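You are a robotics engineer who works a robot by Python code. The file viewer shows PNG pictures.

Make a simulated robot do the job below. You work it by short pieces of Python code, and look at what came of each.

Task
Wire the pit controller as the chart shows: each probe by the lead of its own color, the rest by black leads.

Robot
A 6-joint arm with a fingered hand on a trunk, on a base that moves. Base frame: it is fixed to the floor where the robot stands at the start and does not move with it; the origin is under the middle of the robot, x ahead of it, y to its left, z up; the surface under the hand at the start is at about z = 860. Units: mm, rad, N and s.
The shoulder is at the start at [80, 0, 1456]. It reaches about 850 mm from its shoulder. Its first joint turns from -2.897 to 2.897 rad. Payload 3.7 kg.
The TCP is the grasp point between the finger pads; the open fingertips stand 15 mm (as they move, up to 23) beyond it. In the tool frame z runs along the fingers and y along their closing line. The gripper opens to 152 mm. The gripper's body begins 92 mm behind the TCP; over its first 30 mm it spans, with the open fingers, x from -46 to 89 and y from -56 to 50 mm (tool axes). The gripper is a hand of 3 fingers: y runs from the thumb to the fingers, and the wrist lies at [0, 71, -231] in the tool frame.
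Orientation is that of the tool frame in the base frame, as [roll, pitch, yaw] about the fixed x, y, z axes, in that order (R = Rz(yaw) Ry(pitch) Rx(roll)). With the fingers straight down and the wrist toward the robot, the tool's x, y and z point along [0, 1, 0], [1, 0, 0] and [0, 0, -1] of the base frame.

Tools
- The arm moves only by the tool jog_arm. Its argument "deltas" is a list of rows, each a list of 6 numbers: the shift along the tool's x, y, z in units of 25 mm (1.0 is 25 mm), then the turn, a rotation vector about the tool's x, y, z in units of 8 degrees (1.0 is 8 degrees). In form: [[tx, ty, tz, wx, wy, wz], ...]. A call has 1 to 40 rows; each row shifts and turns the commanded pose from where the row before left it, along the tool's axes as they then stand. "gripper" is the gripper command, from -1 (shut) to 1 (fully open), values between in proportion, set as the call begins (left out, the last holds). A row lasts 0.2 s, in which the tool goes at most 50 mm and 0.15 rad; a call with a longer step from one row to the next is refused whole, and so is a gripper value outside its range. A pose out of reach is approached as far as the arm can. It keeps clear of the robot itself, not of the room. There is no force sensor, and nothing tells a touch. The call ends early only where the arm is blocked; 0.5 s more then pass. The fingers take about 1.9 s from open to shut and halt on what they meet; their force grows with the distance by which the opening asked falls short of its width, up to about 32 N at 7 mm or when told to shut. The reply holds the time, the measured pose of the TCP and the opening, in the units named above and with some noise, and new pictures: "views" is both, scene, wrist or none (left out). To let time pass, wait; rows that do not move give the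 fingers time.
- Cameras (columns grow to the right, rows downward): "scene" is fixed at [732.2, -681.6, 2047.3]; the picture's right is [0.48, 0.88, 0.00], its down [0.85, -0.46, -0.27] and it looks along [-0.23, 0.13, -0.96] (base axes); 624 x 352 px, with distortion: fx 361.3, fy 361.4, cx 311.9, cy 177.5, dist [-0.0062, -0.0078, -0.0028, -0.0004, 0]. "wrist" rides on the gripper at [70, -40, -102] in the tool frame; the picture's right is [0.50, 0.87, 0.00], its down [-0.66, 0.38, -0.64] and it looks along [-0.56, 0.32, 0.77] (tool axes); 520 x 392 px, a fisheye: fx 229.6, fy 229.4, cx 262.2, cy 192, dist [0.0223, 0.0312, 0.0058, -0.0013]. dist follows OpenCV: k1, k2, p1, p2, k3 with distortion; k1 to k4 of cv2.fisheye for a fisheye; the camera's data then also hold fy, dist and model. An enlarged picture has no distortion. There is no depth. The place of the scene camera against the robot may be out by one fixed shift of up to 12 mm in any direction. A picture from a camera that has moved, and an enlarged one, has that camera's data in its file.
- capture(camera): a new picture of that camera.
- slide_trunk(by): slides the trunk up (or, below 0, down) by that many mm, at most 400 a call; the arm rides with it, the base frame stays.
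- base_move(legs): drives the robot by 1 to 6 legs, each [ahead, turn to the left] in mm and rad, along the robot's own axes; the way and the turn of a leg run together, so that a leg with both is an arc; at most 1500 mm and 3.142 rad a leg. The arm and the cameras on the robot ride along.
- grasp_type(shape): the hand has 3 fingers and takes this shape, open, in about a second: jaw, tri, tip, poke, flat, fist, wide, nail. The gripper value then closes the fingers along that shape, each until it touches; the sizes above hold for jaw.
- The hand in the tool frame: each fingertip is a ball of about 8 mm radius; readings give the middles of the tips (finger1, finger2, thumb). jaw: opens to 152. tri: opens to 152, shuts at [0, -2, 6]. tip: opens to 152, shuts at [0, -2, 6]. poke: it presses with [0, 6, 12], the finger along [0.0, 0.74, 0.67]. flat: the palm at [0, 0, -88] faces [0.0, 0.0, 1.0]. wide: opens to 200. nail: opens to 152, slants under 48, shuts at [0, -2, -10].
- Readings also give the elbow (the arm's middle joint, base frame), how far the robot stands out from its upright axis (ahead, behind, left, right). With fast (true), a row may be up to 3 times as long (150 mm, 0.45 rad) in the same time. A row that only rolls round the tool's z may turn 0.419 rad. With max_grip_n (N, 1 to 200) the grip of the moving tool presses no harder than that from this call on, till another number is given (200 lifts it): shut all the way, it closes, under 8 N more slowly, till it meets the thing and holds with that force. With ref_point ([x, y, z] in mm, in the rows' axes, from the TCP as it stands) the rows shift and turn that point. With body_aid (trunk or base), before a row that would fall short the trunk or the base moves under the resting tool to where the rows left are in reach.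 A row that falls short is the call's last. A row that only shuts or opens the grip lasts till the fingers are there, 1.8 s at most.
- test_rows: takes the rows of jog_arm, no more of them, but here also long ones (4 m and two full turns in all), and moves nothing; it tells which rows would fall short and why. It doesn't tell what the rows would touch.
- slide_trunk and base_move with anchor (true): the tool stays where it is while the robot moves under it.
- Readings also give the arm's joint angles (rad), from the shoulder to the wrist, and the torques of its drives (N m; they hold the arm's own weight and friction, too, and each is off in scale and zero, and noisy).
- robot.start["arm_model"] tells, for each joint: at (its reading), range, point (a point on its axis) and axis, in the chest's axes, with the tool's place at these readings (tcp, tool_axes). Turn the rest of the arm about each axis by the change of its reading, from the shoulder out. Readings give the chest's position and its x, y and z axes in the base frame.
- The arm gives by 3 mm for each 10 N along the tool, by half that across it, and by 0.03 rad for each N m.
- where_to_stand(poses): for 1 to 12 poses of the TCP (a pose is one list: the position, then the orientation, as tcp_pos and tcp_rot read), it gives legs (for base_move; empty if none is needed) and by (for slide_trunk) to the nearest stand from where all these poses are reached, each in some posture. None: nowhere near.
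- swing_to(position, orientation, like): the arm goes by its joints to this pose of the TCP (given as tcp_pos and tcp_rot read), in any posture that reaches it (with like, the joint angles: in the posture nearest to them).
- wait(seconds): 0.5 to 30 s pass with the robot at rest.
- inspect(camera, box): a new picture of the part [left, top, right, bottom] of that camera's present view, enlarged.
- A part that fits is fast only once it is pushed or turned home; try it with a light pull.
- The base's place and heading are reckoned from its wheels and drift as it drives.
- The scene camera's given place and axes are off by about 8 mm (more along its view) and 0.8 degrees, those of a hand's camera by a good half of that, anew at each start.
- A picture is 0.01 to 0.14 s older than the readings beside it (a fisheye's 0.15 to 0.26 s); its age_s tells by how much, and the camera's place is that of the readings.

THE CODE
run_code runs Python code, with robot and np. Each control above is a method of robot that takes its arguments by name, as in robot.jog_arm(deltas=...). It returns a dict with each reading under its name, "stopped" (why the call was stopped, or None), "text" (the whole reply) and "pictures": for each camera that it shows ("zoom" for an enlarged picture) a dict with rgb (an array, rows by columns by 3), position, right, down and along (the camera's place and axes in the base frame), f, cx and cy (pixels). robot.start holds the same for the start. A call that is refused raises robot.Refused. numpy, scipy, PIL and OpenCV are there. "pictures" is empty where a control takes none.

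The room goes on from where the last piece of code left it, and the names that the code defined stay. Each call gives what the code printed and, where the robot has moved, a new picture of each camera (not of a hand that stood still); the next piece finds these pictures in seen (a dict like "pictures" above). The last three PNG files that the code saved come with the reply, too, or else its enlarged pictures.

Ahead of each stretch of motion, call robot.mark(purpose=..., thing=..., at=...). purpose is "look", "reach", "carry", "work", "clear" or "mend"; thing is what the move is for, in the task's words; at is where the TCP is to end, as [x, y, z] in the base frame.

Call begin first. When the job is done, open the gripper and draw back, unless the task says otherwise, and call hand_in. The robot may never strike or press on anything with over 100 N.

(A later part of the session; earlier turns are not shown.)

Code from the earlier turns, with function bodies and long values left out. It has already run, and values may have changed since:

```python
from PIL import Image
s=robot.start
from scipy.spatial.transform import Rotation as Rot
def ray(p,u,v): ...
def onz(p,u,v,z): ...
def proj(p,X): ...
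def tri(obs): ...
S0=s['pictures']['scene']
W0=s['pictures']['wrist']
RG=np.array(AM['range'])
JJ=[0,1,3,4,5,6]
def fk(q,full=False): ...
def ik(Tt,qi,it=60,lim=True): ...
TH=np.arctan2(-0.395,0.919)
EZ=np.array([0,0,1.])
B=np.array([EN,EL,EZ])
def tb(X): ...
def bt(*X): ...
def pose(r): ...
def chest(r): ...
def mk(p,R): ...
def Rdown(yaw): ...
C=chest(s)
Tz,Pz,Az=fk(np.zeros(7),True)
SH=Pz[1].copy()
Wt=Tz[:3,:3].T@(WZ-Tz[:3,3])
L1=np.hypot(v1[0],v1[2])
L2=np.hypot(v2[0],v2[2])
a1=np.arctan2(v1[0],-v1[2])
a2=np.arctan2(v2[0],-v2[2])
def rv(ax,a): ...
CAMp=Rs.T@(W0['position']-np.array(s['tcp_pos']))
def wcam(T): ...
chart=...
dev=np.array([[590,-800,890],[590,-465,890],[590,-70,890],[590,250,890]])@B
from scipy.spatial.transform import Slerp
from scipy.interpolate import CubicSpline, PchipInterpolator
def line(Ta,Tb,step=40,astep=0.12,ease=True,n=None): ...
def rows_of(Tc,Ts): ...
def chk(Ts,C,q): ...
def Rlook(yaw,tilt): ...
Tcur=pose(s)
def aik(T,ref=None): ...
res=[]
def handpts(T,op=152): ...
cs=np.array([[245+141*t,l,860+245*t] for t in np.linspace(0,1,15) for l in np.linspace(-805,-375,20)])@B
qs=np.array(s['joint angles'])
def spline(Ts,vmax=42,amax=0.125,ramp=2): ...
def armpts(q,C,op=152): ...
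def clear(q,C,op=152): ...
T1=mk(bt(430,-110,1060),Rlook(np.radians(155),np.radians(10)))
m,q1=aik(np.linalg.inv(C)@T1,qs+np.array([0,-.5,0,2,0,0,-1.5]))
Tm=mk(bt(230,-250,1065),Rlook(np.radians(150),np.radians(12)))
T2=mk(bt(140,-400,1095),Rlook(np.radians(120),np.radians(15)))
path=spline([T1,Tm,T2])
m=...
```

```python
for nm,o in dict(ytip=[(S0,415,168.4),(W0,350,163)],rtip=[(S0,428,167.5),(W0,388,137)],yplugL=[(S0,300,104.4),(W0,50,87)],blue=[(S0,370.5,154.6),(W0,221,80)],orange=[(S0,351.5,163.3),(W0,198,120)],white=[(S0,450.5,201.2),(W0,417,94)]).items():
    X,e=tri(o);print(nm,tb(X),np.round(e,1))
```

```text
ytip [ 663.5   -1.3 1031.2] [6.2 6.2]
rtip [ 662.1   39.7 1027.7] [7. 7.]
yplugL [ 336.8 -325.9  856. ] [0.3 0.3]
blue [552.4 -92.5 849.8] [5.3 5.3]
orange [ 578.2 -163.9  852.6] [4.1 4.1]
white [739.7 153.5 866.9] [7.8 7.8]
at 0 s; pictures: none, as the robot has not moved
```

```python
prb=np.array([[n,l,z] for n in(630,660) for l in(-45,0,40) for z in(960,1000,1030)])@B
for yaw,tilt,P in ((165,0,(430,-120,1130)),(175,10,(430,-120,1130)),(180,0,(400,-130,1120)),(170,10,(450,-150,1130)),(180,10,(380,-150,1120))):
    T1=mk(bt(*P),Rlook(np.radians(yaw),np.radians(tilt)))
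    m,q1=aik(np.linalg.inv(C)@T1,qs+np.array([0,-.5,0,2,0,0,-1.5]))
    cl=[]
    for t in np.linspace(0,1,30):
        q=qs+(q1-qs)*t;A,H=armpts(q,C);cl.append((np.linalg.norm(H[:,None]-prb[None],axis=2).min(),H[:,2].min(),clear(q,C)[1],A[:,2].max()))
    print(yaw,tilt,P,round(m,2),np.round(q1,2).tolist(),np.min(cl,0),proj(wcam(T1),dev).round().tolist())
```

```text
165 0 (430, -120, 1130) -0.09 [0.64, 0.45, 0.0, 2.1, -0.76, -2.1, -2.5] [  62.3 1070.3  182.  1455.7] [[-66.0, -9.0], [46.0, 59.0], [229.0, 170.0], [339.0, 237.0]]
175 10 (430, -120, 1130) -0.05 [0.77, 0.4, 0.0, 2.21, -0.43, -2.06, -2.51] [  62.7 1060.5  191.  1455.7] [[-116.0, -104.0], [22.0, -5.0], [214.0, 137.0], [312.0, 214.0]]
180 0 (400, -130, 1120) -0.01 [0.72, 0.34, 0.0, 2.25, -0.56, -2.02, -2.69] [  61.4 1054.7  174.  1455.7] [[-70.0, -96.0], [37.0, 18.0], [199.0, 176.0], [291.0, 256.0]]
170 10 (450, -150, 1130) -0.01 [0.81, 0.46, 0.0, 2.09, -0.45, -2.01, -2.46] [  62.8 1061.9  168.  1455.7] [[-101.0, -70.0], [42.0, 14.0], [241.0, 142.0], [338.0, 212.0]]
180 10 (380, -150, 1120) -0.03 [0.94, 0.31, 0.0, 2.33, -0.27, -2.04, -2.66] [  62.2 1048.3  152.  1455.7] [[-118.0, -106.0], [21.0, 13.0], [199.0, 160.0], [288.0, 230.0]]
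at 0 s; pictures: none, as the robot has not moved
```

```python
res=[]
import itertools
for yaw,tilt,n,l,z in itertools.product((140,155,170),(0,10,20),(300,350,400,450),(-120,-170,-220),(1070,1090,1110)):
    T1=mk(bt(n,l,z),Rlook(np.radians(yaw),np.radians(tilt)))
    m,q1=aik(np.linalg.inv(C)@T1,qs+np.array([0,-.5,0,2,0,0,-1.5]))
    if m<0.04: continue
    cl=[]
    for t in np.linspace(0,1,14):
        q=qs+(q1-qs)*t;A,H=armpts(q,C);cl.append((np.linalg.norm(H[:,None]-prb[None],axis=2).min(),H[:,2].min(),np.linalg.norm(H[:,None]-cs[None],axis=2).min()))
    c=np.min(cl,0)
    if c[0]>45 and c[2]>100: res.append((yaw,tilt,n,l,z,round(m,2),c.round().tolist()))
for r_ in res: print(r_)
```

```text
(155, 0, 400, -170, 1070, 0.05, [51.0, 1030.0, 125.0])
(155, 0, 450, -170, 1070, 0.09, [53.0, 1036.0, 142.0])
(155, 0, 450, -170, 1090, 0.04, [58.0, 1050.0, 137.0])
(155, 0, 450, -220, 1070, 0.18, [52.0, 1035.0, 102.0])
(155, 10, 300, -170, 1070, 0.05, [46.0, 1002.0, 119.0])
(155, 10, 350, -170, 1070, 0.06, [46.0, 1012.0, 122.0])
(155, 10, 400, -170, 1070, 0.08, [47.0, 1020.0, 127.0])
(155, 10, 450, -120, 1070, 0.05, [48.0, 1027.0, 189.0])
(155, 10, 450, -170, 1070, 0.12, [48.0, 1026.0, 145.0])
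(155, 10, 450, -170, 1090, 0.06, [55.0, 1041.0, 140.0])
(155, 10, 450, -220, 1070, 0.2, [50.0, 1026.0, 107.0])
(155, 20, 400, -170, 1090, 0.06, [50.0, 1023.0, 127.0])
(155, 20, 450, -120, 1090, 0.04, [50.0, 1029.0, 188.0])
(155, 20, 450, -170, 1090, 0.11, [51.0, 1029.0, 144.0])
(155, 20, 450, -170, 1110, 0.04, [58.0, 1044.0, 140.0])
(155, 20, 450, -220, 1070, 0.25, [48.0, 1015.0, 112.0])
(155, 20, 450, -220, 1090, 0.18, [54.0, 1030.0, 104.0])
(170, 0, 300, -170, 1070, 0.12, [49.0, 1003.0, 124.0])
(170, 0, 350, -170, 1070, 0.13, [51.0, 1013.0, 123.0])
(170, 0, 350, -170, 1090, 0.06, [56.0, 1030.0, 123.0])
(170, 0, 400, -170, 1070, 0.15, [53.0, 1021.0, 133.0])
(170, 0, 400, -170, 1090, 0.09, [57.0, 1037.0, 129.0])
(170, 0, 450, -170, 1070, 0.2, [54.0, 1028.0, 154.0])
(170, 0, 450, -170, 1090, 0.14, [57.0, 1042.0, 150.0])
(170, 0, 450, -170, 1110, 0.09, [61.0, 1055.0, 149.0])
(170, 0, 450, -220, 1070, 0.28, [54.0, 1027.0, 118.0])
(170, 0, 450, -220, 1090, 0.22, [59.0, 1041.0, 113.0])
(170, 0, 450, -220, 1110, 0.17, [62.0, 1053.0, 111.0])
(170, 10, 300, -120, 1070, 0.04, [47.0, 992.0, 172.0])
(170, 10, 300, -170, 1070, 0.12, [50.0, 996.0, 122.0])
(170, 10, 350, -120, 1070, 0.07, [46.0, 1003.0, 175.0])
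(170, 10, 350, -170, 1070, 0.13, [50.0, 1006.0, 125.0])
(170, 10, 350, -170, 1090, 0.05, [56.0, 1023.0, 125.0])
(170, 10, 400, -170, 1070, 0.16, [52.0, 1013.0, 135.0])
(170, 10, 400, -170, 1090, 0.09, [58.0, 1029.0, 132.0])
(170, 10, 450, -120, 1090, 0.08, [55.0, 1035.0, 196.0])
(170, 10, 450, -170, 1070, 0.21, [53.0, 1020.0, 148.0])
(170, 10, 450, -170, 1090, 0.15, [58.0, 1035.0, 153.0])
(170, 10, 450, -170, 1110, 0.08, [61.0, 1049.0, 150.0])
(170, 10, 450, -220, 1070, 0.28, [54.0, 1021.0, 103.0])
(170, 10, 450, -220, 1090, 0.22, [60.0, 1035.0, 114.0])
(170, 10, 450, -220, 1110, 0.16, [62.0, 1048.0, 113.0])
(170, 20, 300, -170, 1070, 0.13, [50.0, 989.0, 121.0])
(170, 20, 300, -170, 1090, 0.04, [55.0, 1009.0, 120.0])
(170, 20, 350, -120, 1070, 0.12, [46.0, 991.0, 177.0])
(170, 20, 350, -170, 1070, 0.16, [49.0, 997.0, 127.0])
(170, 20, 350, -170, 1090, 0.07, [56.0, 1015.0, 126.0])
(170, 20, 400, -120, 1070, 0.15, [48.0, 1001.0, 186.0])
(170, 20, 400, -120, 1090, 0.07, [53.0, 1018.0, 183.0])
(170, 20, 400, -170, 1070, 0.19, [50.0, 1004.0, 140.0])
(170, 20, 400, -170, 1090, 0.12, [56.0, 1020.0, 136.0])
(170, 20, 400, -170, 1110, 0.04, [60.0, 1036.0, 132.0])
(170, 20, 450, -120, 1070, 0.19, [48.0, 1008.0, 183.0])
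(170, 20, 450, -120, 1090, 0.12, [54.0, 1024.0, 188.0])
(170, 20, 450, -120, 1110, 0.05, [59.0, 1040.0, 194.0])
(170, 20, 450, -170, 1070, 0.24, [51.0, 1010.0, 135.0])
(170, 20, 450, -170, 1090, 0.17, [58.0, 1025.0, 141.0])
(170, 20, 450, -170, 1110, 0.11, [61.0, 1040.0, 150.0])
(170, 20, 450, -220, 1110, 0.17, [62.0, 1041.0, 109.0])
at 0 s; pictures: none, as the robot has not moved
```

```python
T1=mk(bt(400,-170,1075),Rlook(np.radians(157),np.radians(10)))
m,q1=aik(np.linalg.inv(C)@T1,qs+np.array([0,-.5,0,2,0,0,-1.5]))
def eul(T): return [float(x) for x in Rot.from_matrix(T[:3,:3]).as_euler('xyz')]
robot.mark(purpose='look',thing='the chart',at=[float(x) for x in bt(140,-400,1095)])
r=robot.swing_to(position=[float(x) for x in T1[:3,3]],orientation=eul(T1),like=[float(x) for x in q1])
print(r['text']);print(T1[:3,3],np.round(eul(T1),3).tolist(),np.round(q1,2).tolist())
last=r;Tcmd=T1.copy()
V={}
V['a']=robot.capture(camera='wrist')['pictures']['wrist']
```

```text
clock: 4.0
tcp_pos: [300.1, -313.8, 1074.9]
tcp_rot: [3.055, 0.15, 2.735]
opening: 151.9
shape: jaw
fingertips: [[72.8, 41.6, 6.0], [-72.2, 42.7, 6.9], [0.5, -83.8, 5.8]]
joint angles: [0.883, 0.281, 0.0, 2.135, -0.51, -1.939, -2.304]
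joint torques: [0.05, 11.07, 1.5, 3.99, -0.09, 0.66, 0.04]
elbow: [162.7, -99.4, 1133.3]
trunk travel left (down, up): [-816.0, 24.0]
robot x, y, heading: [-0.2, -2.0, -0.002]
stands out: [395.0, 268.0, 304.0, 404.0]
chest position: [-0.4, 0.4, 1454.4]
chest axes: [[1.0, 0.0, -0.0001], [0.0, 1.0, 0.0001], [0.0001, -0.0001, 1.0]]
[ 300.4 -314.1 1075. ] [3.054, 0.151, 2.734] [0.89, 0.28, 0.0, 2.13, -0.5, -1.93, -2.3]
at 4 s; pictures: scene, wrist
```

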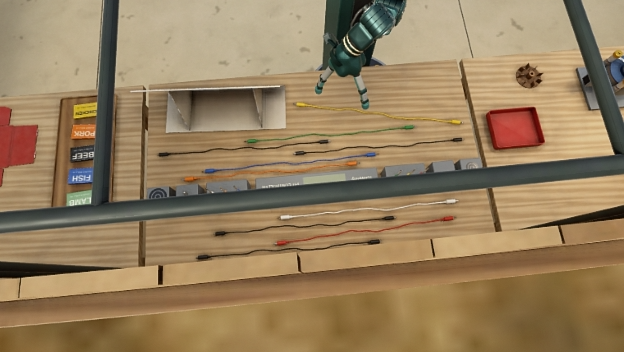

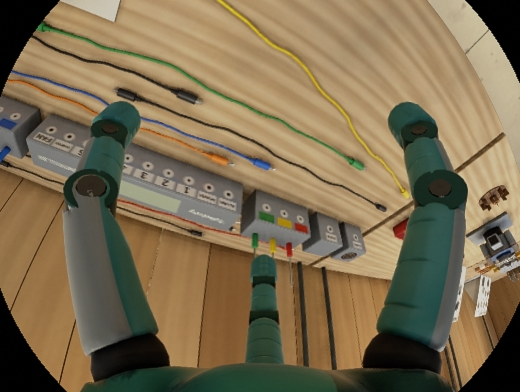

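```python
def zoom(cam,box): return robot.inspect(camera=cam,box=[float(x) for x in box])['pictures']['zoom']
def save(imgs,name,rot=False):
    ims=[(i['rgb'] if isinstance(i,dict) else i) for i in imgs]
    if rot: ims=[i[::-1,::-1] for i in ims]
    h=max(i.shape[0] for i in ims)
    ims=[np.pad(i,((0,h-i.shape[0]),(0,4),(0,0))) for i in ims]
    Image.fromarray(np.concatenate(ims,1).astype(np.uint8)).save(name)
V['a1']=zoom('wrist',[135,135,250,230]);V['a2']=zoom('wrist',[235,175,375,275]);V['a3']=zoom('wrist',[0,90,110,180])
V['s1']=zoom('scene',[140,80,320,190]);V['s2']=zoom('scene',[290,80,490,190])
save([V['a1'],V['a2'],V['a3']],'a.png')
save([V['s1'],V['s2']],'b.png')
Ta=pose(last)
for k in('a1','a2','a3'): print({a:b for a,b in V[k].items() if a!='rgb'},V[k]['rgb'].shape)
```

```text
{'position': array([ 204.7, -325.3, 1162.8]), 'right': array([-0.1,  1. ,  0. ]), 'down': array([0.6, 0.1, 0.8]), 'along': array([ 0.8,  0.1, -0.6]), 'f': 910.5, 'cx': 568.2, 'cy': 303.3, 'age_s': 0.211} (520, 520, 3)
{'position': array([ 204.7, -325.3, 1162.8]), 'right': array([-0.1,  1. ,  0. ]), 'down': array([0.6, 0.1, 0.8]), 'along': array([ 0.8,  0.1, -0.6]), 'f': 766.5, 'cx': 95.0, 'cy': 134.1, 'age_s': 0.211} (520, 520, 3)
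{'position': array([ 204.7, -325.3, 1162.8]), 'right': array([-0.1,  1. ,  0. ]), 'down': array([0.6, 0.1, 0.8]), 'along': array([ 0.8,  0.1, -0.6]), 'f': 249.5, 'cx': 534.9, 'cy': 534.9, 'age_s': 0.211} (520, 520, 3)
at 4 s; pictures: a.png, b.png
```

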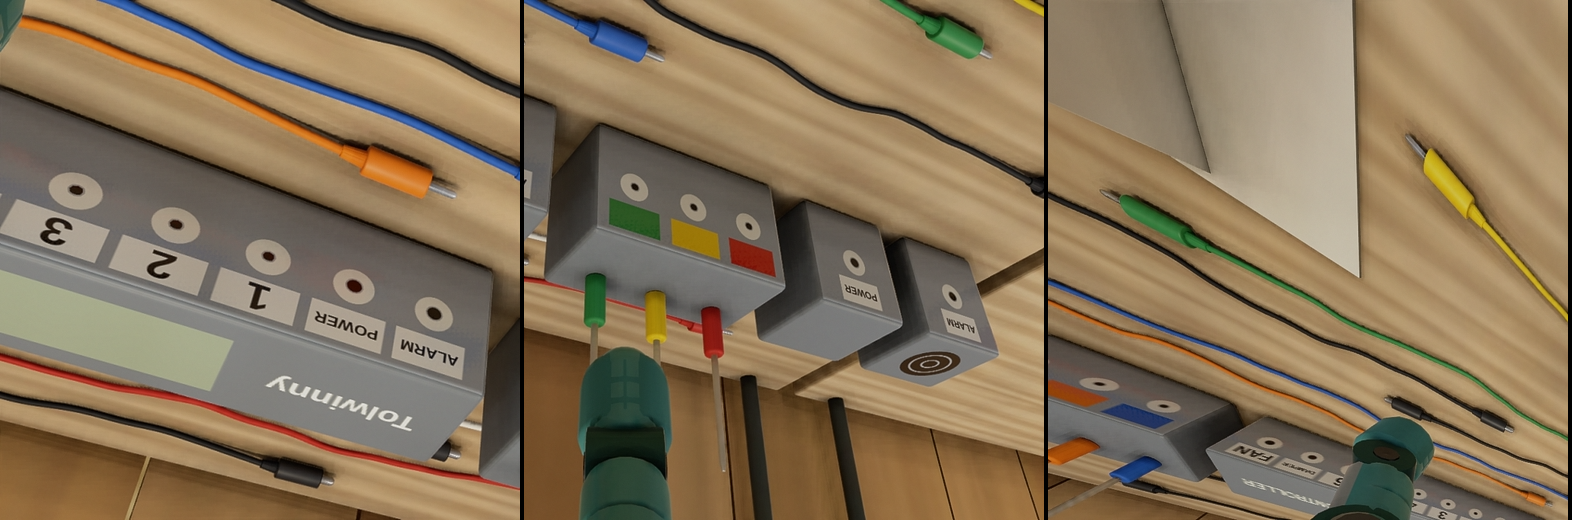

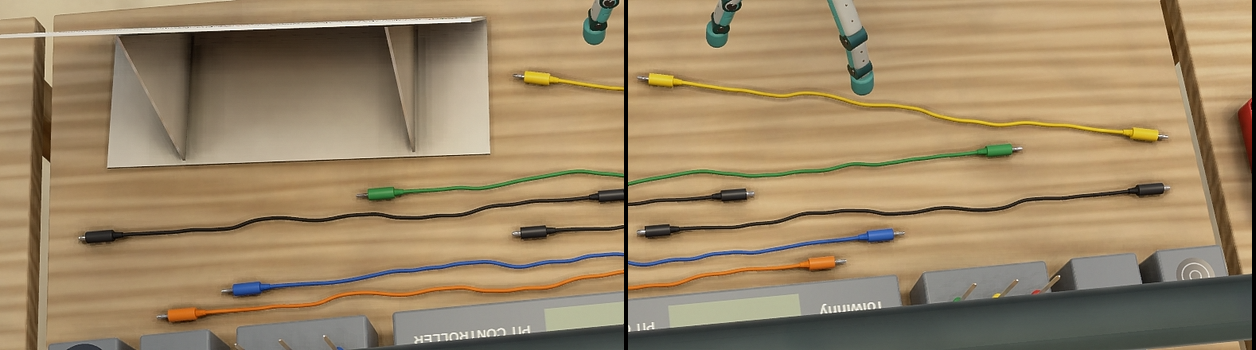

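```python
def jog(Ts,gripper=None,views=None,verbose=True,**kw):
    global Tcmd,last
    rows=rows_of(Tcmd,Ts);assert len(rows)<=40,len(rows)
    a=dict(deltas=rows,**kw)
    if gripper is not None: a['gripper']=float(gripper)
    if views: a['views']=views
    r=robot.jog_arm(**a);last=r;Tcmd=Ts[-1].copy()
    Tm=pose(r)
    if verbose or r['stopped']:
        print('stopped',r['stopped'],'| tcp(t)',tb(Tm[:3,3]),'err(t)',tb(Tm[:3,3]-Tcmd[:3,3]),'roterr deg',np.degrees(tb(Rot.from_matrix(Tm[:3,:3]@Tcmd[:3,:3].T).as_rotvec())),'open',r['opening'],'t',r['clock'])
        if 'short' in r['text'] or r['stopped']: print(r['text'])
    return r
def show(path,op=50):
    Cc=chest(last)
    o=chk(path,Cc,last['joint angles'])
    print('n',len(path),'min margin',round(min(x[0] for x in o),2),'clear arm/hand',np.min([clear(x[1],Cc,op) for x in o],0),'q end',np.round(o[-1][1],2).tolist())
Tm=mk(bt(215,-265,1068),Rlook(np.radians(145),np.radians(13)))
T2=mk(bt(125,-425,1095),Rlook(np.radians(107),np.radians(16)))
path=spline([Tcmd,Tm,T2]);show(path,152)
print(proj(wcam(T2),chart).round().tolist(),proj(wcam(T2),dev).round().tolist())
print(robot.test_rows(deltas=rows_of(Tcmd,path))['text'])
```

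```text
n 13 min margin 0.07 clear arm/hand [318 101] q end [1.86, 0.46, 0.0, 1.9, -0.35, -1.84, -2.26]
[[123.0, 163.0], [317.0, 100.0], [352.0, 279.0], [139.0, 288.0]] [[201.0, 235.0], [306.0, 220.0], [443.0, 193.0], [530.0, 173.0]]
every row is in reach
fingertips at the last pose, as now bent (base frame): [[-32.0, -360.0, 1078.0], [7.0, -496.0, 1113.0], [-131.0, -467.0, 1078.0]]
at 4 s; pictures: scene, wrist
```

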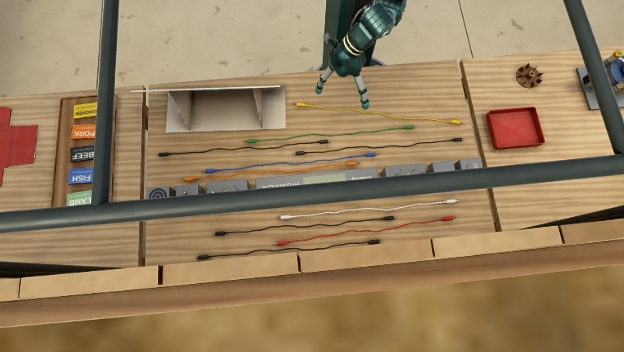

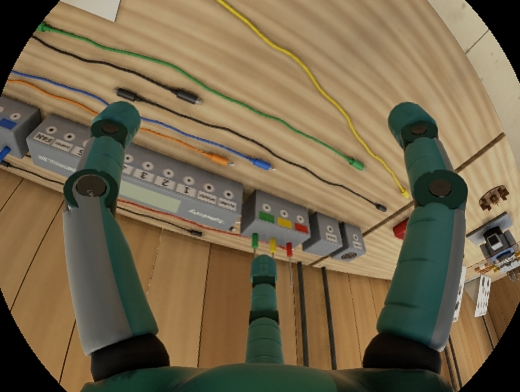

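```python
robot.mark(purpose='look',thing='the chart',at=[float(x) for x in T2[:3,3]])
jog(path)
V['b']=robot.capture(camera='wrist')['pictures']['wrist'];Tb=pose(last)
V['b1']=zoom('wrist',[125,80,365,310])
save([V['b1']],'a.png',rot=True)
```

```text
stopped None | tcp(t) [ 125.9 -423.6 1095.5] err(t) [0.9 1.4 0.5] roterr deg [-0.2 -0.1 -0.1] open 151.9 t 7.1
at 7 s; pictures: scene, wrist, a.png
```

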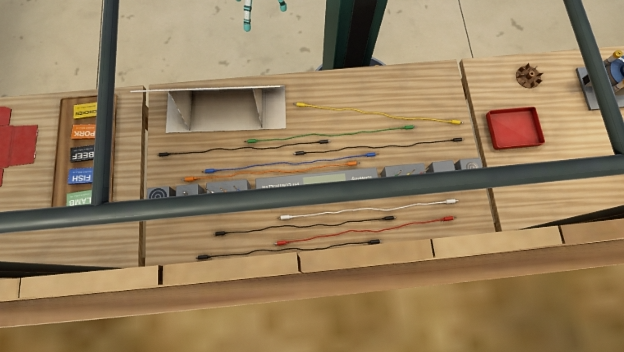

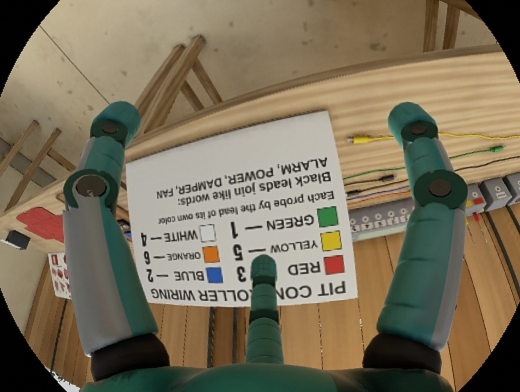

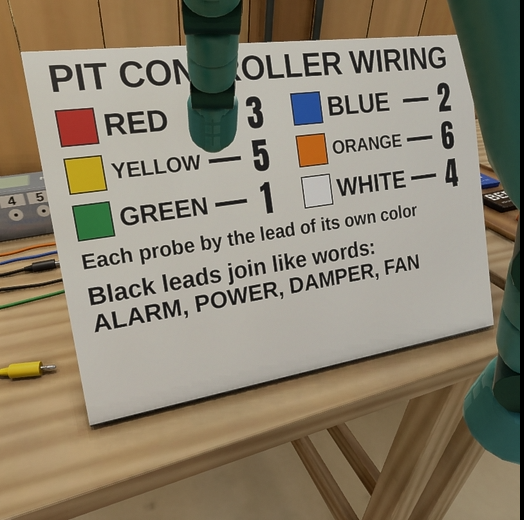

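```python
V['b2']=zoom('wrist',[340,180,400,240]);V['b3']=zoom('wrist',[130,0,480,150]);V['b4']=zoom('wrist',[330,120,520,240])
save([V['b2'],V['b3'],V['b4']],'a.png')
Wb=V['b']
for n,(u,v) in dict(chartBL=(329,111),chartBR=(128,164),edge1=(200,116),edge2=(330,76),edge3=(460,51)).items(): print(n,tb(onz(Wb,u,v,860)))
print('chartTL',[tb(onz(Wb,357,299,z)) for z in(1080,1100,1120)], [tb(onz(S0,279,86.5,z)) for z in(1080,1100,1120)])
print('chartTR',[tb(onz(Wb,148,304,z)) for z in(1080,1100,1120)], [tb(onz(S0,130,91,z)) for z in(1080,1100,1120)])
print('legs',[tb(onz(Wb,u,v,0)) for u,v in((200,38),(183,45))])
```

```text
chartBL [ 271.2 -359.8  860. ]
chartBR [ 252.1 -794.9  860. ]
edge1 [ 208.8 -567.4  860. ]
edge2 [ 206.2 -348.3  860. ]
edge3 [ 199.8 -132.4  860. ]
chartTL [array([ 953.2, -343.1, 1080. ]), array([ 750. , -353.1, 1100. ]), array([ 546.8, -363.1, 1120. ])] [array([ 386.9, -385.6, 1080. ]), array([ 398.3, -384.6, 1100. ]), array([ 409.8, -383.6, 1120. ])]
chartTR [array([ 1019.4, -1442. ,  1080. ]), array([  801.7, -1211.3,  1100. ]), array([ 584. , -980.6, 1120. ])] [array([ 362.2, -828.4, 1080. ]), array([ 374.2, -818.2, 1100. ]), array([ 386.2, -808.1, 1120. ])]
legs [array([ 269.3, -808. ,    0. ]), array([ 263.7, -906.9,    0. ])]
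at 7 s; pictures: a.png
```

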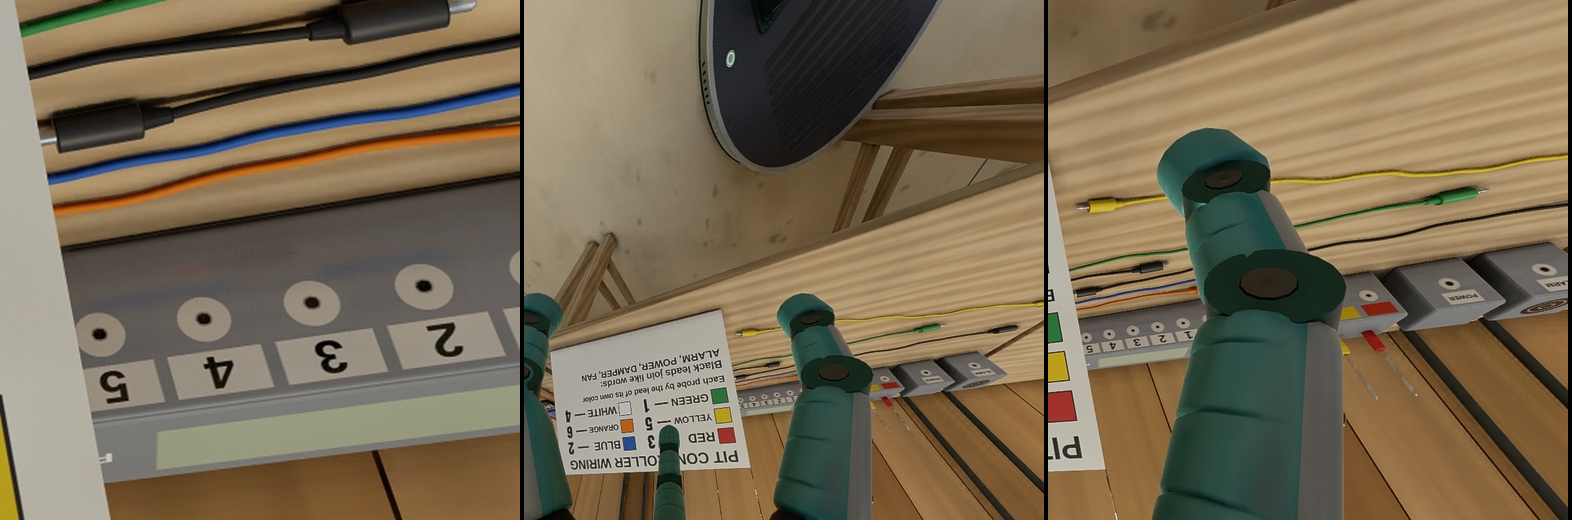

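```python
for n,o in {'3':[(V['a1'],75,189),(V['b2'],311,302)],'2':[(V['a1'],175,224),(V['b2'],423,286)],'red':[(V['a2'],224,226),(V['b4'],320,295),(W0,325,65)],'Pbox':[(V['a2'],330,263),(V['b4'],402,283)],'Abox':[(V['a2'],428,296),(V['b4'],496,269)],'green':[(V['a2'],110,187),(W0,276,94)],'yellow':[(V['a2'],169,207),(W0,300,80)]}.items():
    X,e=tri(o);print(n,tb(X),np.round(e,1))
def onn(p,u,v,n):
    d=tb(ray(p,u,v));o=tb(p['position']);return o+d*(n-o[0])/d[0]
for nn in (600,620):
  print(nn)
  for n,(k,u,v) in {'A':('a1',434,314),'P':('a1',353,286),'1':('a1',268,256),'2':('a1',175,224),'3':('a1',75,189),'4':('b2',203,318),'5':('b2',99,334),'D':('a3',264,457),'F':('a3',222,442),'blue':('a3',116,406),'or':('a3',51,384),'ctl bottom':('a1',492,268),'ctl top':('a1',480,396)}.items(): print(n,onn(V[k],u,v,nn))
print('bottom edge',[tb(onz(V['a1'],u,v,860)) for u,v in((0,87),(492,268))],[tb(onz(V['b2'],u,v,860)) for u,v in((62,249),(519,175))],[tb(onz(V['a2'],u,v,860)) for u,v in((75,124),(246,186),(282,200),(378,237))])
print('orange plug',[tb(onz(V['a1'],u,v,867)) for u,v in((342,151),(363,161),(430,183),(454,191),(400,156),(393,189))])
```

```text
3 [ 623.6 -262.5  901.1] [2. 2.]
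2 [ 624.  -224.9  900.8] [2.1 2.1]
red [613.5  42.7 905.4] [3.8 3.6 0.4]
Pbox [618.  133.2 902.4] [3.6 3.6]
Abox [612.4 217.4 905.2] [4.3 4.3]
green [611.9 -32.1 906.7] [2.8 2.8]
yellow [611.7   5.1 908.4] [0.3 0.3]
600
A [ 600.  -117.2  919.5]
P [ 600.  -152.9  919.6]
1 [ 600.  -187.7  919.4]
2 [ 600.  -222.9  919.5]
3 [ 600.  -258.   919.4]
4 [ 600.  -305.   913.6]
5 [ 600.  -340.9  914.1]
D [ 600.  -396.7  920.3]
F [ 600.  -431.3  919.7]
blue [ 600.  -504.   920.7]
or [ 600.  -541.1  921.3]
ctl bottom [600.  -92.2 881.9]
ctl top [600.  -93.5 952.9]
620
A [ 620.  -110.1  902.4]
P [ 620.  -148.3  902.4]
1 [ 620.  -185.6  902.2]
2 [ 620.  -223.3  902.4]
3 [ 620.  -260.8  902.3]
4 [ 620.  -302.   904.6]
5 [ 620.  -339.2  905.2]
D [ 620.  -409.3  903.2]
F [ 620.  -446.3  902.6]
blue [ 620.  -524.1  903.6]
or [ 620.  -563.9  904.2]
ctl bottom [620.  -83.4 862.1]
ctl top [620.  -84.7 938.1]
bottom edge [array([ 625. , -301.9,  860. ]), array([622.1, -82.4, 860. ])] [array([ 633.6, -343.8,  860. ]), array([ 631.1, -180.3,  860. ])] [array([624.4, -51.5, 860. ]), array([622.2,  77.8, 860. ]), array([622.5, 109.3, 860. ]), array([623.1, 201. , 860. ])]
orange plug [array([ 581.4, -172.8,  867. ]), array([ 582.2, -163.3,  867. ]), array([ 579.4, -133.6,  867. ]), array([ 578.5, -122.6,  867. ]), array([ 571.7, -150.7,  867. ]), array([ 590.9, -146.2,  867. ])]
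at 7 s; pictures: none, as the robot has not moved
```

```python
print('rear edge',[tb(onz(V['a2'],u,v,860)) for u,v in((200,378),(260,390))],[tb(onz(V['a1'],u,v,860)) for u,v in((0,422),(330,505))],[tb(onz(W0,u,v,860)) for u,v in((200,272),(300,222),(350,200))])
print('walltop',[[tb(onz(S0,u,v,z)) for z in (1500,1700)] for u,v in((160,266),(298,253),(431,240))])
Sc=seen['scene']
PL={'yellowR':(300,104.3),'yellowL':(455,122.3),'greenR':(250,141),'greenL':(409,127.5),'b1R':(165,154.6),'b1L':(324,141.5),'b2R':(300,153),'b2L':(457,139.5),'blueR':(210,171),'blueL':(370.5,154.6),'orangeR':(192.5,179),'orangeL':(352,163.5),'whiteR':(286,217),'whiteL':(450.5,201.2),'b3R':(220,233),'b3L':(389,218),'redR':(281,242),'redL':(448,218),'b4R':(203,257),'b4L':(374,242)}
PP={k:tb(onz(Sc,*uv,867))+np.array([3,10,0]) for k,uv in PL.items()}
for k in PP:print(k,PP[k])
JL=dict(Abox=217,Pbox=133,red=42,yellow=5,green=-32,A=-110,P=-148,j1=-186,j2=-223,j3=-261,j4=-298,j5=-336,j6=-373,D=-411,F=-448,blue=-526,orange=-564,white=-601,Dbox=-692,Fbox=-776)
def grid(a,b,c,n1,n2): return np.array([np.array(a)+(np.array(b)-a)*i+(np.array(c)-a)*j for i in np.linspace(0,1,n1) for j in np.linspace(0,1,n2)],float)
CH=np.r_[grid((271,-360,860),(252,-795,860),(415,-370,1135),30,20)]
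for l in(-435,-735):
    CH=np.r_[CH,np.array([[270+150*max(a,b_),l,860+220*a] for a in np.linspace(0,1,12) for b_ in np.linspace(0,1,8) if b_>=a and b_<=1-0.25*a])]
PRB=np.array([[661,l,z] for l in(42,5,-32,-526,-564,-601) for z in np.linspace(940,1030,7)])
from scipy.spatial import cKDTree
KCH=cKDTree(CH);KPR=cKDTree(PRB)
WALL=905
def spheres(q,Cc):
    T,p,a=fk(q,True);p=p@Cc[:3,:3].T+Cc[:3,3];T=Cc@T
    S_=[(p[1]+(p[2]-p[1])*t,52) for t in np.linspace(0,.85,7)]+[(p[2],64)]+[(p[2]+(p[4]-p[2])*t,44) for t in np.linspace(.2,.9,6)]+[(p[4],52),(p[5],45)]
    for x,rr in(([0,0,-115],52),([0,15,-150],48),([72,-42,-112],26),([0,0,-55],42)): S_.append((T[:3,:3]@np.array(x,float)+T[:3,3],rr))
    return tb(np.array([x[0] for x in S_])),np.array([x[1] for x in S_])
def clr(q,Cc):
    X,rr=spheres(q,Cc)
    return np.array([(KCH.query(X)[0]-rr).min(),(KPR.query(X)[0]-rr).min(),(WALL-X[:,0]-rr).min(),(X[:-1,2]-rr[:-1]-940).min()])
def Rgrip(adeg,psi,roll=0,pitch=0):
    # plug heading adeg (table frame, 0=+n, 90=+l); psi = plug direction in tool xy
    R=Rdown(TH+np.radians(adeg+psi))
    a=bt(np.cos(np.radians(adeg)),np.sin(np.radians(adeg)),0)
    return rv(a,np.radians(roll))@rv(np.cross(EZ,a),np.radians(pitch))@R
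R=Rgrip(0,195);print(tb(R@np.array([np.cos(np.radians(195)),np.sin(np.radians(195)),0])),tb(R@Wt),tb(R@CAMp))
def Cof(ns,ls,zs,hd=0):
    Rz=rv([0,0,1],TH+np.radians(hd));return mk(bt(ns,ls,zs)-Rz@SH,Rz)
def ok(P,R,Cc):
    r=aik(np.linalg.inv(Cc)@mk(bt(*P),R))
    if r is None: return -9,np.full(4,-99.),None
    return r[0],clr(r[1],Cc),r[1]
for ns in(200,260,320):
  for ls in(-100,-180,-260,-340):
    for zs in(1475,1400):
      Cc=Cof(ns,ls,zs);bad=[]
      for k,l in JL.items():
        g=True
        for n in(560,590):
            m,c,q=ok((n,l,900),Rgrip(0,195),Cc)
            if m<0.05 or c[0]<10: g=False;why='%s(%.1f,%d)'%(k,m,c[0]) if m>-9 else k+'!'
        if not g: bad.append(why)
      print(ns,ls,zs,' '.join(bad))
```

```text
rear edge [array([896.4, 241.4, 860. ]), array([890.4, 312.2, 860. ])] [array([ 897.8, -278.9,  860. ]), array([899.5, -69.8, 860. ])] [array([ 900.8, -500.5,  860. ]), array([ 880.8, -150.5,  860. ]), array([888.9, -32. , 860. ])]
walltop [[array([ 906.5, -558.9, 1500. ]), array([ 919.4, -477.9, 1700. ])], [array([ 905.5, -354.6, 1500. ]), array([ 918.8, -348.2, 1700. ])], [array([ 904.6, -154. , 1500. ]), array([ 918.2, -220.9, 1700. ])]]
yellowR [ 345.3 -316.   867. ]
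yellowL [464.4 225.  867. ]
greenR [ 469.6 -500.9  867. ]
greenL [469.2  59.3 867. ]
b1R [ 493.7 -795.4  867. ]
b1L [ 494.4 -244.3  867. ]
b2R [ 529.1 -330.9  867. ]
b2L [529.1 219.4 867. ]
blueR [ 566.4 -641.6  867. ]
blueL [556.8 -89.2 867. ]
orangeR [ 589.5 -701.1  867. ]
orangeL [ 583.  -156.6  867. ]
whiteR [ 746.9 -394.9  867. ]
whiteL [743.8 155.1 867. ]
b3R [ 780.2 -612.6  867. ]
b3L [780.8 -57.6 867. ]
redR [ 826.8 -416.8  867. ]
redL [798.7 136.2 867. ]
b4R [ 852.2 -668.7  867. ]
b4L [ 853.9 -117.2  867. ]
[ 1.  0. -0.] [-18.4  68.3 230.6] [-56.2 -56.4 103.1]
200 -100 1475 Abox! blue! orange! white! Dbox! Fbox!
200 -100 1400 Pbox(-0.0,329) red(0.0,282) blue(0.5,6) orange(0.4,-11) white! Dbox! Fbox!
200 -180 1475 Abox! Pbox! blue(0.6,6) orange(0.6,1) white! Dbox! Fbox!
200 -180 1400 Abox! red(-0.0,248) yellow(-0.0,226) green(0.0,207) blue(0.6,-17) orange(0.5,-31) white(0.5,-19) Dbox! Fbox!
200 -260 1475 Abox! Pbox! red! F(0.8,-1) blue(0.8,-19) orange(0.8,-10) white(0.7,4) Dbox! Fbox!
200 -260 1400 Abox! Pbox! yellow(0.0,199) green(-0.0,174) A(0.0,131) P(0.0,114) F(0.5,0) blue(0.7,-28) orange(0.6,-36) white(0.6,-36) Dbox(0.5,-15) Fbox!
200 -340 1475 Abox! Pbox! red! yellow! green! j6(0.5,8) D(0.6,-9) F(0.6,-23) blue(0.8,-28) orange(0.8,-27) white(0.8,-20) Dbox(0.7,-10) Fbox!
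200 -340 1400 Abox! Pbox! red! yellow! A(-0.0,98) P(-0.0,77) j1(0.0,59) j2(0.0,45) j6(0.3,4) D(0.3,-15) F(0.4,-31) blue(0.5,-29) orange(0.6,-31) white(0.7,-31) Dbox(0.6,-36) Fbox(0.5,-13)
260 -100 1475 orange! white! Dbox! Fbox!
260 -100 1400 Abox(-0.0,339) Pbox(-0.1,309) red(-0.0,269) yellow(0.0,252) green(0.0,233) blue(0.3,3) orange(0.4,6) white(0.3,-11) Dbox! Fbox!
260 -180 1475 Abox! blue(0.6,0) orange(0.5,2) white(0.4,-1) Dbox! Fbox!
260 -180 1400 Abox! Pbox(-0.0,269) red(-0.1,230) yellow(-0.1,213) green(-0.0,193) A(0.0,155) blue(0.5,2) orange(0.4,-14) white(0.4,-27) Dbox(0.3,-13) Fbox!
260 -260 1475 Abox! Pbox! F(0.7,4) blue(0.7,-30) orange(0.6,-24) white(0.6,-18) Dbox(0.4,6) Fbox!
260 -260 1400 Abox! Pbox! red(-0.0,195) yellow(-0.1,175) green(-0.1,158) A(-0.0,114) P(-0.0,97) j1(0.0,83) F(0.5,9) blue(0.6,-21) orange(0.5,-30) white(0.5,-45) Dbox(0.4,-49) Fbox!
260 -340 1475 Abox! Pbox! red! yellow! j6(0.4,3) D(0.5,-11) F(0.6,-24) blue(0.7,-37) orange(0.8,-38) white(0.7,-29) Dbox(0.6,-14) Fbox(0.4,7)
260 -340 1400 Abox! Pbox! red! yellow(-0.0,148) green(-0.0,128) A(-0.1,81) P(-0.1,58) j1(-0.0,37) j2(-0.0,21) j3(0.0,9) j4(0.1,2) j5(0.2,0) j6(0.2,-2) D(0.3,-13) F(0.4,-26) blue(0.5,-39) orange(0.6,-35) white(0.6,-37) Dbox(0.4,-51) Fbox(0.4,-55)
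320 -100 1475 Abox(0.0,352) Pbox(0.0,306) red(0.0,238) white! Dbox! Fbox!
320 -100 1400 Abox(-0.2,320) Pbox(-0.2,289) red(-0.1,249) yellow(-0.1,232) green(-0.0,218) orange(0.1,7) white(0.2,7) Dbox! Fbox!
320 -180 1475 Abox! Pbox(0.0,279) red(0.0,218) yellow(0.0,193) green(0.0,163) blue(0.3,1) orange(0.4,6) white(0.3,1) Dbox! Fbox!
320 -180 1400 Abox(0.0,281) Pbox(-0.2,248) red(-0.2,210) yellow(-0.2,194) green(-0.1,172) A(-0.0,140) P(0.0,131) orange(0.2,0) white(0.2,-10) Dbox(0.2,-23) Fbox!
320 -260 1475 Abox! Pbox! red(0.0,196) yellow(0.0,173) green(0.0,143) A(0.0,88) blue(0.6,-16) orange(0.5,-24) white(0.4,-24) Dbox(0.3,-12) Fbox!
320 -260 1400 Abox! Pbox(0.0,222) red(-0.2,171) yellow(-0.2,154) green(-0.2,135) A(-0.1,93) P(-0.1,75) j1(-0.0,61) j2(0.0,54) blue(0.5,0) orange(0.4,-16) white(0.3,-36) Dbox(0.2,-41) Fbox(0.2,-17)
320 -340 1475 Abox! Pbox! red! green(0.0,124) A(0.0,65) P(0.0,40) j1(0.0,19) j6(0.4,-1) D(0.5,-11) F(0.6,-22) blue(0.8,-40) orange(0.7,-33) white(0.6,-33) Dbox(0.4,-40) Fbox(0.3,-8)
320 -340 1400 Abox! Pbox! red(-0.0,155) yellow(-0.1,129) green(-0.2,103) A(-0.2,62) P(-0.2,39) j1(-0.1,16) j2(-0.1,-1) j3(-0.0,-14) j4(0.0,-16) j5(0.1,-13) j6(0.2,-9) D(0.3,-14) F(0.4,-22) blue(0.5,-37) orange(0.5,-45) white(0.5,-55) Dbox(0.3,-47) Fbox(0.2,-40)
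at 7 s; pictures: none, as the robot has not moved
```

```python
def vy(a):
    c,s_=np.cos(a),np.sin(a);R=np.zeros(a.shape+(3,3));R[...,0,0]=c;R[...,2,2]=c;R[...,1,1]=1;R[...,0,2]=s_;R[...,2,0]=-s_;return R
def vz(a):
    c,s_=np.cos(a),np.sin(a);R=np.zeros(a.shape+(3,3));R[...,0,0]=c;R[...,1,1]=c;R[...,2,2]=1;R[...,1,0]=s_;R[...,0,1]=-s_;return R
HS=[([0,0,-115],52),([0,15,-150],48),([72,-42,-112],26),([0,0,-55],42),([0,26,-177],45)]
def vok(P,R,S_,hd=0):
    # P (N,3) tcp in table frame, R (N,3,3) tool axes in table frame, S_ (N,3) shoulder in table frame
    P,S_=np.broadcast_arrays(np.atleast_2d(P).astype(float),np.atleast_2d(S_).astype(float));R=np.broadcast_to(R,(len(P),3,3))
    Ww=P+R@Wt;W=Ww-S_;az=np.arctan2(W[:,1],W[:,0]);r=np.hypot(W[:,0],W[:,1]);D=np.hypot(r,W[:,2])
    c=(D*D-L1*L1-L2*L2)/(2*L1*L2);e=np.arccos(np.clip(c,-1,1))
    ph=np.arctan2(r,-W[:,2])-np.arctan2(L2*np.sin(e),L1+L2*np.cos(e));qb=ph-a1;qd=e-(a2-a1)
    M=np.swapaxes(vz(az)@vy(-(qb+qd)),1,2)@R@Tz[:3,:3].T
    y=np.arccos(np.clip(M[:,2,2],-1,1));x=np.arctan2(M[:,1,2],M[:,0,2]);z=np.arctan2(M[:,2,1],-M[:,2,0])
    q=np.stack([-(az-np.radians(hd)),qb,0*qb,qd,-x,-y,-z],1)
    m=np.minimum((q-RG[:,0])[:,JJ].min(1),(RG[:,1]-q)[:,JJ].min(1));m=np.minimum(m,e-0.15);m[c>1]=-9
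    E=S_+L1*np.stack([np.sin(ph)*np.cos(az),np.sin(ph)*np.sin(az),-np.cos(ph)],1)
    X=[S_+(E-S_)*t for t in(.4,.55,.7,.85)]+[E]+[E+(Ww-E)*t for t in(.25,.4,.55,.7,.85)]+[Ww]+[P+R@np.array(h[0],float) for h in HS]
    rr=np.array([52]*4+[64]+[44]*5+[52]+[h[1] for h in HS]);X=np.stack(X,1)
    cc=(KCH.query(X)[0]-rr).min(1);cp=(KPR.query(X)[0]-rr).min(1);cw=(WALL-X[...,0]-rr).min(1)
    return m,cc,cp,cw,q
def Rt(*a,**k): return B@Rgrip(*a,**k)
m,cc,cp,cw,q=vok([590,-200,900],Rt(0,195),[260,-100,1475]);print(m,cc,cp,cw,q,ok((590,-200,900),Rgrip(0,195),Cof(260,-100,1475)))
ZS=np.array([1478,1450,1420,1390,1360,1330,1300])
def feas(P,R,ns,ls,dz=(0,40),back=None):
    good=np.ones(len(ZS),bool);S_=np.c_[np.full(len(ZS),ns),np.full(len(ZS),ls),ZS]
    for d in dz:
        m,cc,cp,cw,q=vok(np.array(P)+(np.array([0,0,d]) if back is None else np.array([-d*0.75,0,d/2])),R,S_);good&=(m>0.04)&(cc>12)&(cp>3)&(cw>5)
    return good
def report(ns,ls,jacks=None,picks=None):
    print('shoulder',ns,ls)
    for k,l in JL.items():
        if jacks and k not in jacks: continue
        o=[]
        for nm,psi in(('A',195),('B',105)):
            for roll in(0,-15,15,-30,30):
                g=feas((590,l,900),Rt(0,psi,roll),ns,ls,back=1)
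                if g.any(): o.append('%s r%d z%d-%d'%(nm,roll,ZS[g].min(),ZS[g].max()));break
        print('  ins',k,o)
    for k,P in PP.items():
        if picks and k not in picks: continue
        o=[];h=90 if k[-1]=='L' else -90
        for nm,psi in(('A',195),('B',105)):
            for roll in(0,-10,10):
                g=feas(P+[0,0,10],Rt(h,psi,roll),ns,ls)
                if g.any(): o.append('%s r%d z%d-%d'%(nm,roll,ZS[g].min(),ZS[g].max()));break
        print('  pick',k,o)
report(300,-90)
report(200,-520,jacks=list(JL)[8:],picks=[k for k in PP if PP[k][1]<-200])
```

```text
[0.6] [167.8] [115.5] [263.] [[ 0.1  0.   0.   1.6 -0.7 -1.4 -1.9]] (0.5757926229851542, array([167.6, 115.5, 263.1,  23.1]), array([ 0.1,  0. ,  0. ,  1.6, -0.7, -1.4, -1.9]))
shoulder 300 -90
  ins Abox ['A r15 z1478-1478']
  ins Pbox ['A r15 z1478-1478']
  ins red ['A r15 z1450-1478']
  ins yellow ['A r0 z1478-1478']
  ins green ['A r0 z1450-1478']
  ins A ['A r0 z1390-1478']
  ins P ['A r0 z1360-1478']
  ins j1 ['A r0 z1330-1478']
  ins j2 ['A r0 z1330-1478']
  ins j3 ['A r0 z1300-1478']
  ins j4 ['A r0 z1300-1478']
  ins j5 ['A r0 z1300-1478']
  ins j6 ['A r0 z1300-1478', 'B r-15 z1478-1478']
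  ins D ['A r0 z1300-1478', 'B r0 z1478-1478']
  ins F ['A r0 z1300-1478', 'B r0 z1450-1478']
  ins blue ['A r0 z1300-1478', 'B r0 z1360-1360']
  ins orange ['A r0 z1300-1478', 'B r-15 z1300-1390']
  ins white ['A r-15 z1300-1478', 'B r-15 z1300-1330']
  ins Dbox ['A r-30 z1300-1330']
  ins Fbox []
  pick yellowR []
  pick yellowL ['A r0 z1300-1478']
  pick greenR []
  pick greenL ['A r0 z1360-1478']
  pick b1R []
  pick b1L ['A r0 z1330-1478', 'B r0 z1330-1478']
  pick b2R []
  pick b2L ['A r0 z1300-1478']
  pick blueR []
  pick blueL ['A r0 z1330-1478', 'B r0 z1420-1478']
  pick orangeR []
  pick orangeL ['A r0 z1300-1478', 'B r0 z1360-1478']
  pick whiteR []
  pick whiteL ['A r0 z1300-1478', 'B r0 z1360-1390']
  pick b3R []
  pick b3L ['A r0 z1330-1478', 'B r0 z1300-1478']
  pick redR []
  pick redL ['A r0 z1360-1450', 'B r0 z1300-1300']
  pick b4R []
  pick b4L ['B r-10 z1300-1420']
shoulder 200 -520
  ins j2 ['A r15 z1478-1478']
  ins j3 ['A r0 z1450-1450']
  ins j4 []
  ins j5 []
  ins j6 []
  ins D []
  ins F []
  ins blue []
  ins orange []
  ins white []
  ins Dbox []
  ins Fbox []
  pick yellowR []
  pick greenR []
  pick b1R []
  pick b1L ['A r-10 z1390-1478', 'B r0 z1478-1478']
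  pick b2R []
  pick blueR []
  pick orangeR []
  pick whiteR []
  pick b3R []
  pick redR []
  pick b4R []
at 7 s; pictures: none, as the robot has not moved
```

```python
NS=np.arange(60,381,40);LS=np.arange(0,-801,-50)
G=np.array([[n,l,z] for n in NS for l in LS for z in ZS],float)
def fmap(Ps,R):
    good=np.ones(len(G),bool)
    for P in Ps:
        m,cc,cp,cw,q=vok(P,R,G);good&=(m>0.04)&(cc>12)&(cp>3)&(cw>5)
    return good.reshape(len(NS),len(LS),len(ZS)).any(2)
def pm(items):
    print('     '+'   '.join(('%-17s'%t)[:17] for t,_ in items))
    for i,n in enumerate(NS): print('%4d '%n+'   '.join(''.join(M[i]) for _,M in items))
def insmap(k,psi):
    M=np.full((len(NS),len(LS)),'.')
    for roll,ch in((-45,'4'),(45,'d'),(-30,'3'),(30,'c'),(-15,'1'),(15,'a'),(0,'0')):
        M[fmap([(590,JL[k],900),(560,JL[k],915)],Rt(0,psi,roll))]=ch
    return M
def pickmap(k,psi,h=-90):
    M=np.full((len(NS),len(LS)),'.')
    for roll,ch in((-10,'1'),(10,'a'),(0,'0')):
        M[fmap([PP[k]+[0,0,10],PP[k]+[0,0,50]],Rt(h,psi,roll))]=ch
    return M
print('columns: l = 0,-50,...,-800')
for psi in(195,105,330): pm([(k+' %d'%psi,insmap(k,psi)) for k in('j4','F','blue','white','Dbox','Fbox')])
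for psi in(195,105,330): pm([(k+' %d'%psi,pickmap(k,psi)) for k in('yellowR','b2R','greenR','blueR','orangeR','whiteR','redR')])
```

```text
l = 0,-50,...,-800
     j4 195              F 195               blue 195            white 195           Dbox 195            Fbox 195         
  60 0000000000.......   ..111133.........   ...3344..........   .................   .................   ................d
 100 00000000000......   10011113.........   ..33344..........   ...4.............   .................   ................d
 140 00000000000......   00001133.........   3113334..........   ..444............   .................   .................
 180 00000000000......   00000113.......a.   1111334..........   .3334............   .................   .................
 220 0000000001....c..   000001134........   1111134.........0   33333a...........   .......ac........   .................
 260 00000000.........   00000114.........   0000134..........   111034...........   .444.0a..........   .........c.......
 300 00000000......a..   0000001..........   0000014..........   11011c...........   .3334............   ......0a.........
 340 0000000........a.   0000001..........   0000003..........   110011...........   .3330a...........   .....0..c........
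 380 0000000........ac   1000000..........   1100001..........   3111113..........   4331334..........   ..444............
     j4 105              F 105               blue 105            white 105           Dbox 105            Fbox 105         
  60 .................   .................   .................   .................   .................   .................
 100 .................   .................   .................   .................   .................   .................
 140 .................   .................   .................   .................   .................   .................
 180 3................   4333.............   ..333............   .................   .................   .................
 220 11...............   11111............   .31113...........   ..444............   .................   .................
 260 04...............   11104............   311113...........   .4334............   .................   .................
 300 04...............   10004............   110014...........   .31310...........   ........a........   .................
 340 03............aac   00003............   1000a3...........   41013a...........   ..33000a.........   .....1000a.......
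 380 03............aaa   00003............   000001...........   31000a...........   ..31000a.........   ....10000a.......
     j4 330              F 330               blue 330            white 330           Dbox 330            Fbox 330         
  60 11001111133......   .44444...........   .................   .................   ................d   ...............ca
 100 00000111333......   434444...........   .................   .................   ................d   ...............ca
 140 00000111333......   333444...........   .................   .................   .................   ...............ca
 180 000001133343.....   333344...........   4444.............   .................   ................d   ...............cc
 220 00000113344......   333344...........   4444.............   .................   .................   ................c
 260 000000134........   113334...........   43144............   .................   ......1..........   .........0.......
 300 00000013.........   1103344..........   331444...........   .................   .................   .......1.........
 340 1100001..........   1003334..........   111344...........   .................   .....1...........   ........0........
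 380 1111000........10   1011134..........   1113344..........   .................   ...3..0..........   ......1.0........
     yellowR 195         b2R 195             greenR 195          blueR 195           orangeR 195         whiteR 195          redR 195         
  60 .................   ...a.............   .................   .................   .................   .................   .................
 100 .................   ..a.a............   .................   .................   .................   .................   .................
 140 .................   aaa..............   .................   ..........a......   ............aa...   .................   .................
 180 .................   aaa..............   .................   ........a........   ..........a......   .................   .................
 220 .................   00...........a...   .................   .................   .................   .................   .................
 260 .................   0a...............   .................   .................   .................   .................   .................
 300 .................   0a...............   .................   .....a0..........   .....0a00........   ......a..........   .................
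 340 .................   0a...............   .................   ...0001..........   .....000.........   aaaaa............   .................
 380 .................   00a............aa   .................   ..a0001..........   ....0000.........   aaaa.............   .................
     yellowR 105         b2R 105             greenR 105          blueR 105           orangeR 105         whiteR 105          redR 105         
  60 .................   .................   .................   .................   .................   .................   .................
 100 .................   .................   .................   .................   .................   .................   .................
 140 .................   ...0.1.....1.....   .................   ...........0.....   ............0.000   .................   .................
 180 .................   ..............0..   .................   .................   ..........a......   .................   .................
 220 .................   .................   .................   .................   .........a.......   .......00000.....   .................
 260 .................   .................   .................   .................   .................   ....aa000000000a.   .......aaaaaaa...
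 300 .................   .................   .................   .................   .................   ....aa0000000000a   .....aaaaaaaaaaa.
 340 .................   ................1   .................   .................   .................   ...aa000000000000   .....aaaaaaaaaaaa
 380 .................   ................1   .................   .................   .................   ...a..a.000000000   ....aaaaaaaaaaaaa
     yellowR 330         b2R 330             greenR 330          blueR 330           orangeR 330         whiteR 330          redR 330         
  60 .................   a..000000a.......   .................   .................   .................   .................   .................
 100 .................   0a.10000a........   .................   .................   ...............1.   .................   .................
 140 .................   0a..0000a........   .................   .................   .................   ...a0............   .................
 180 .................   00a.0000a........   .................   ......1..........   .......1.........   ....00...........   .................
 220 .................   00a.1000.........   .................   .....1...........   .......1.........   a...000..0.......   ....a0000.0......
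 260 .................   000a.00a.........   .................   .................   ......1..........   0a..00111110000..   ....0000000000...
 300 .................   0000.00a.........   .................   ....1............   .....0...........   00a.101...110000.   .a..00000000000a.
 340 .................   0000a00..........   .................   .................   .....1...........   00a..01....110000   0aa.100000000000.
 380 .................   00000a0........1.   .................   ...0.............   ....11...........   000a.00....110000   00a..000000000000
at 7 s; pictures: none, as the robot has not moved
```

```python
V['b5']=zoom('wrist',[400,230,520,392]);V['b6']=zoom('wrist',[20,280,120,392]);V['b7']=zoom('wrist',[130,290,400,392])
save([V['b5'],V['b6'],V['b7']],'a.png',rot=True)
for k in('b5','b6','b7'): print(V[k]['f'],V[k]['cx'],V[k]['cy'])
```

```text
265.8 -50.1 -50.1
308.1 660.4 -140.8
301.9 253.0 -2.4
at 7 s; pictures: a.png
```

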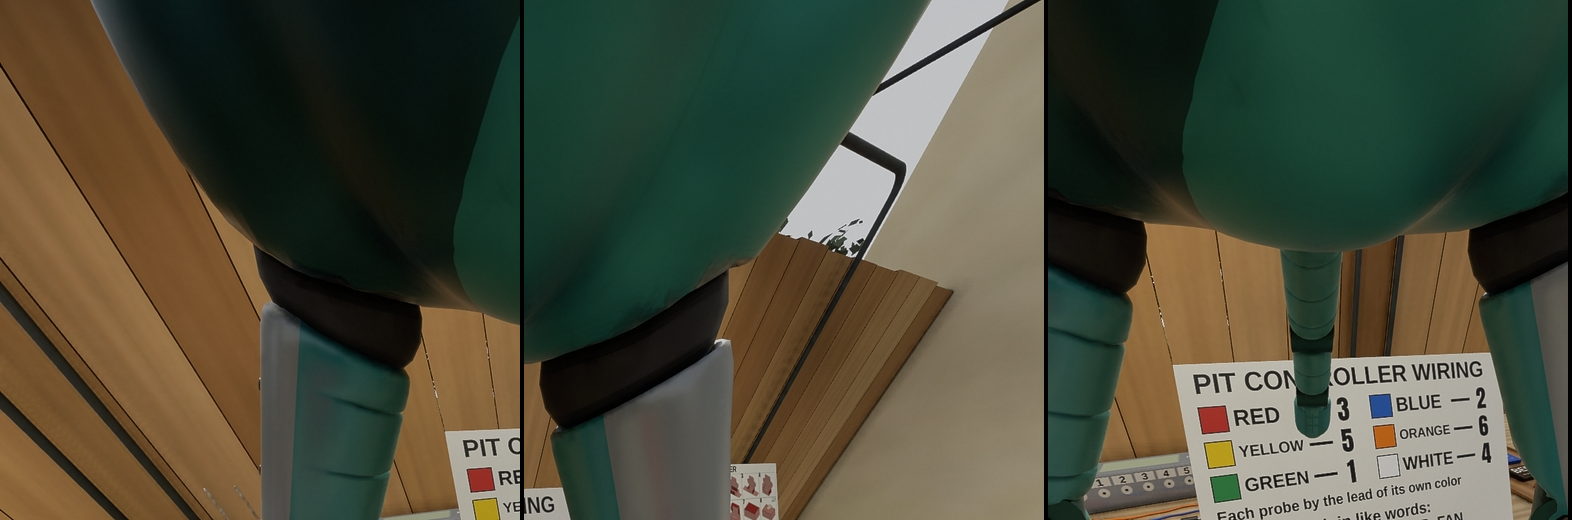

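```python
for nn in(850,900,950): print(nn,onn(V['b6'],141,349,nn),onn(V['b6'],203,264,nn),onn(V['b6'],519-325,519-138,nn))
print([tb(onz(S0,312,193,z)) for z in(1500,1700,1800,1900)])
```

```text
850 [  850.  -2095.3  1775.4] [  850.  -2025.8  1628. ] [  850.  -1827.8  1777.6]
900 [  900.  -2198.8  1812. ] [  900.  -2125.1  1655.7] [  900.  -1915.1  1814.4]
950 [  950.  -2302.3  1848.6] [  950.  -2224.4  1683.4] [  950.  -2002.4  1851.2]
[array([ 816.2, -325.6, 1500. ]), array([ 862.1, -329.8, 1700. ]), array([ 885.1, -331.9, 1800. ]), array([ 908., -334., 1900.])]
at 7 s; pictures: none, as the robot has not moved
```

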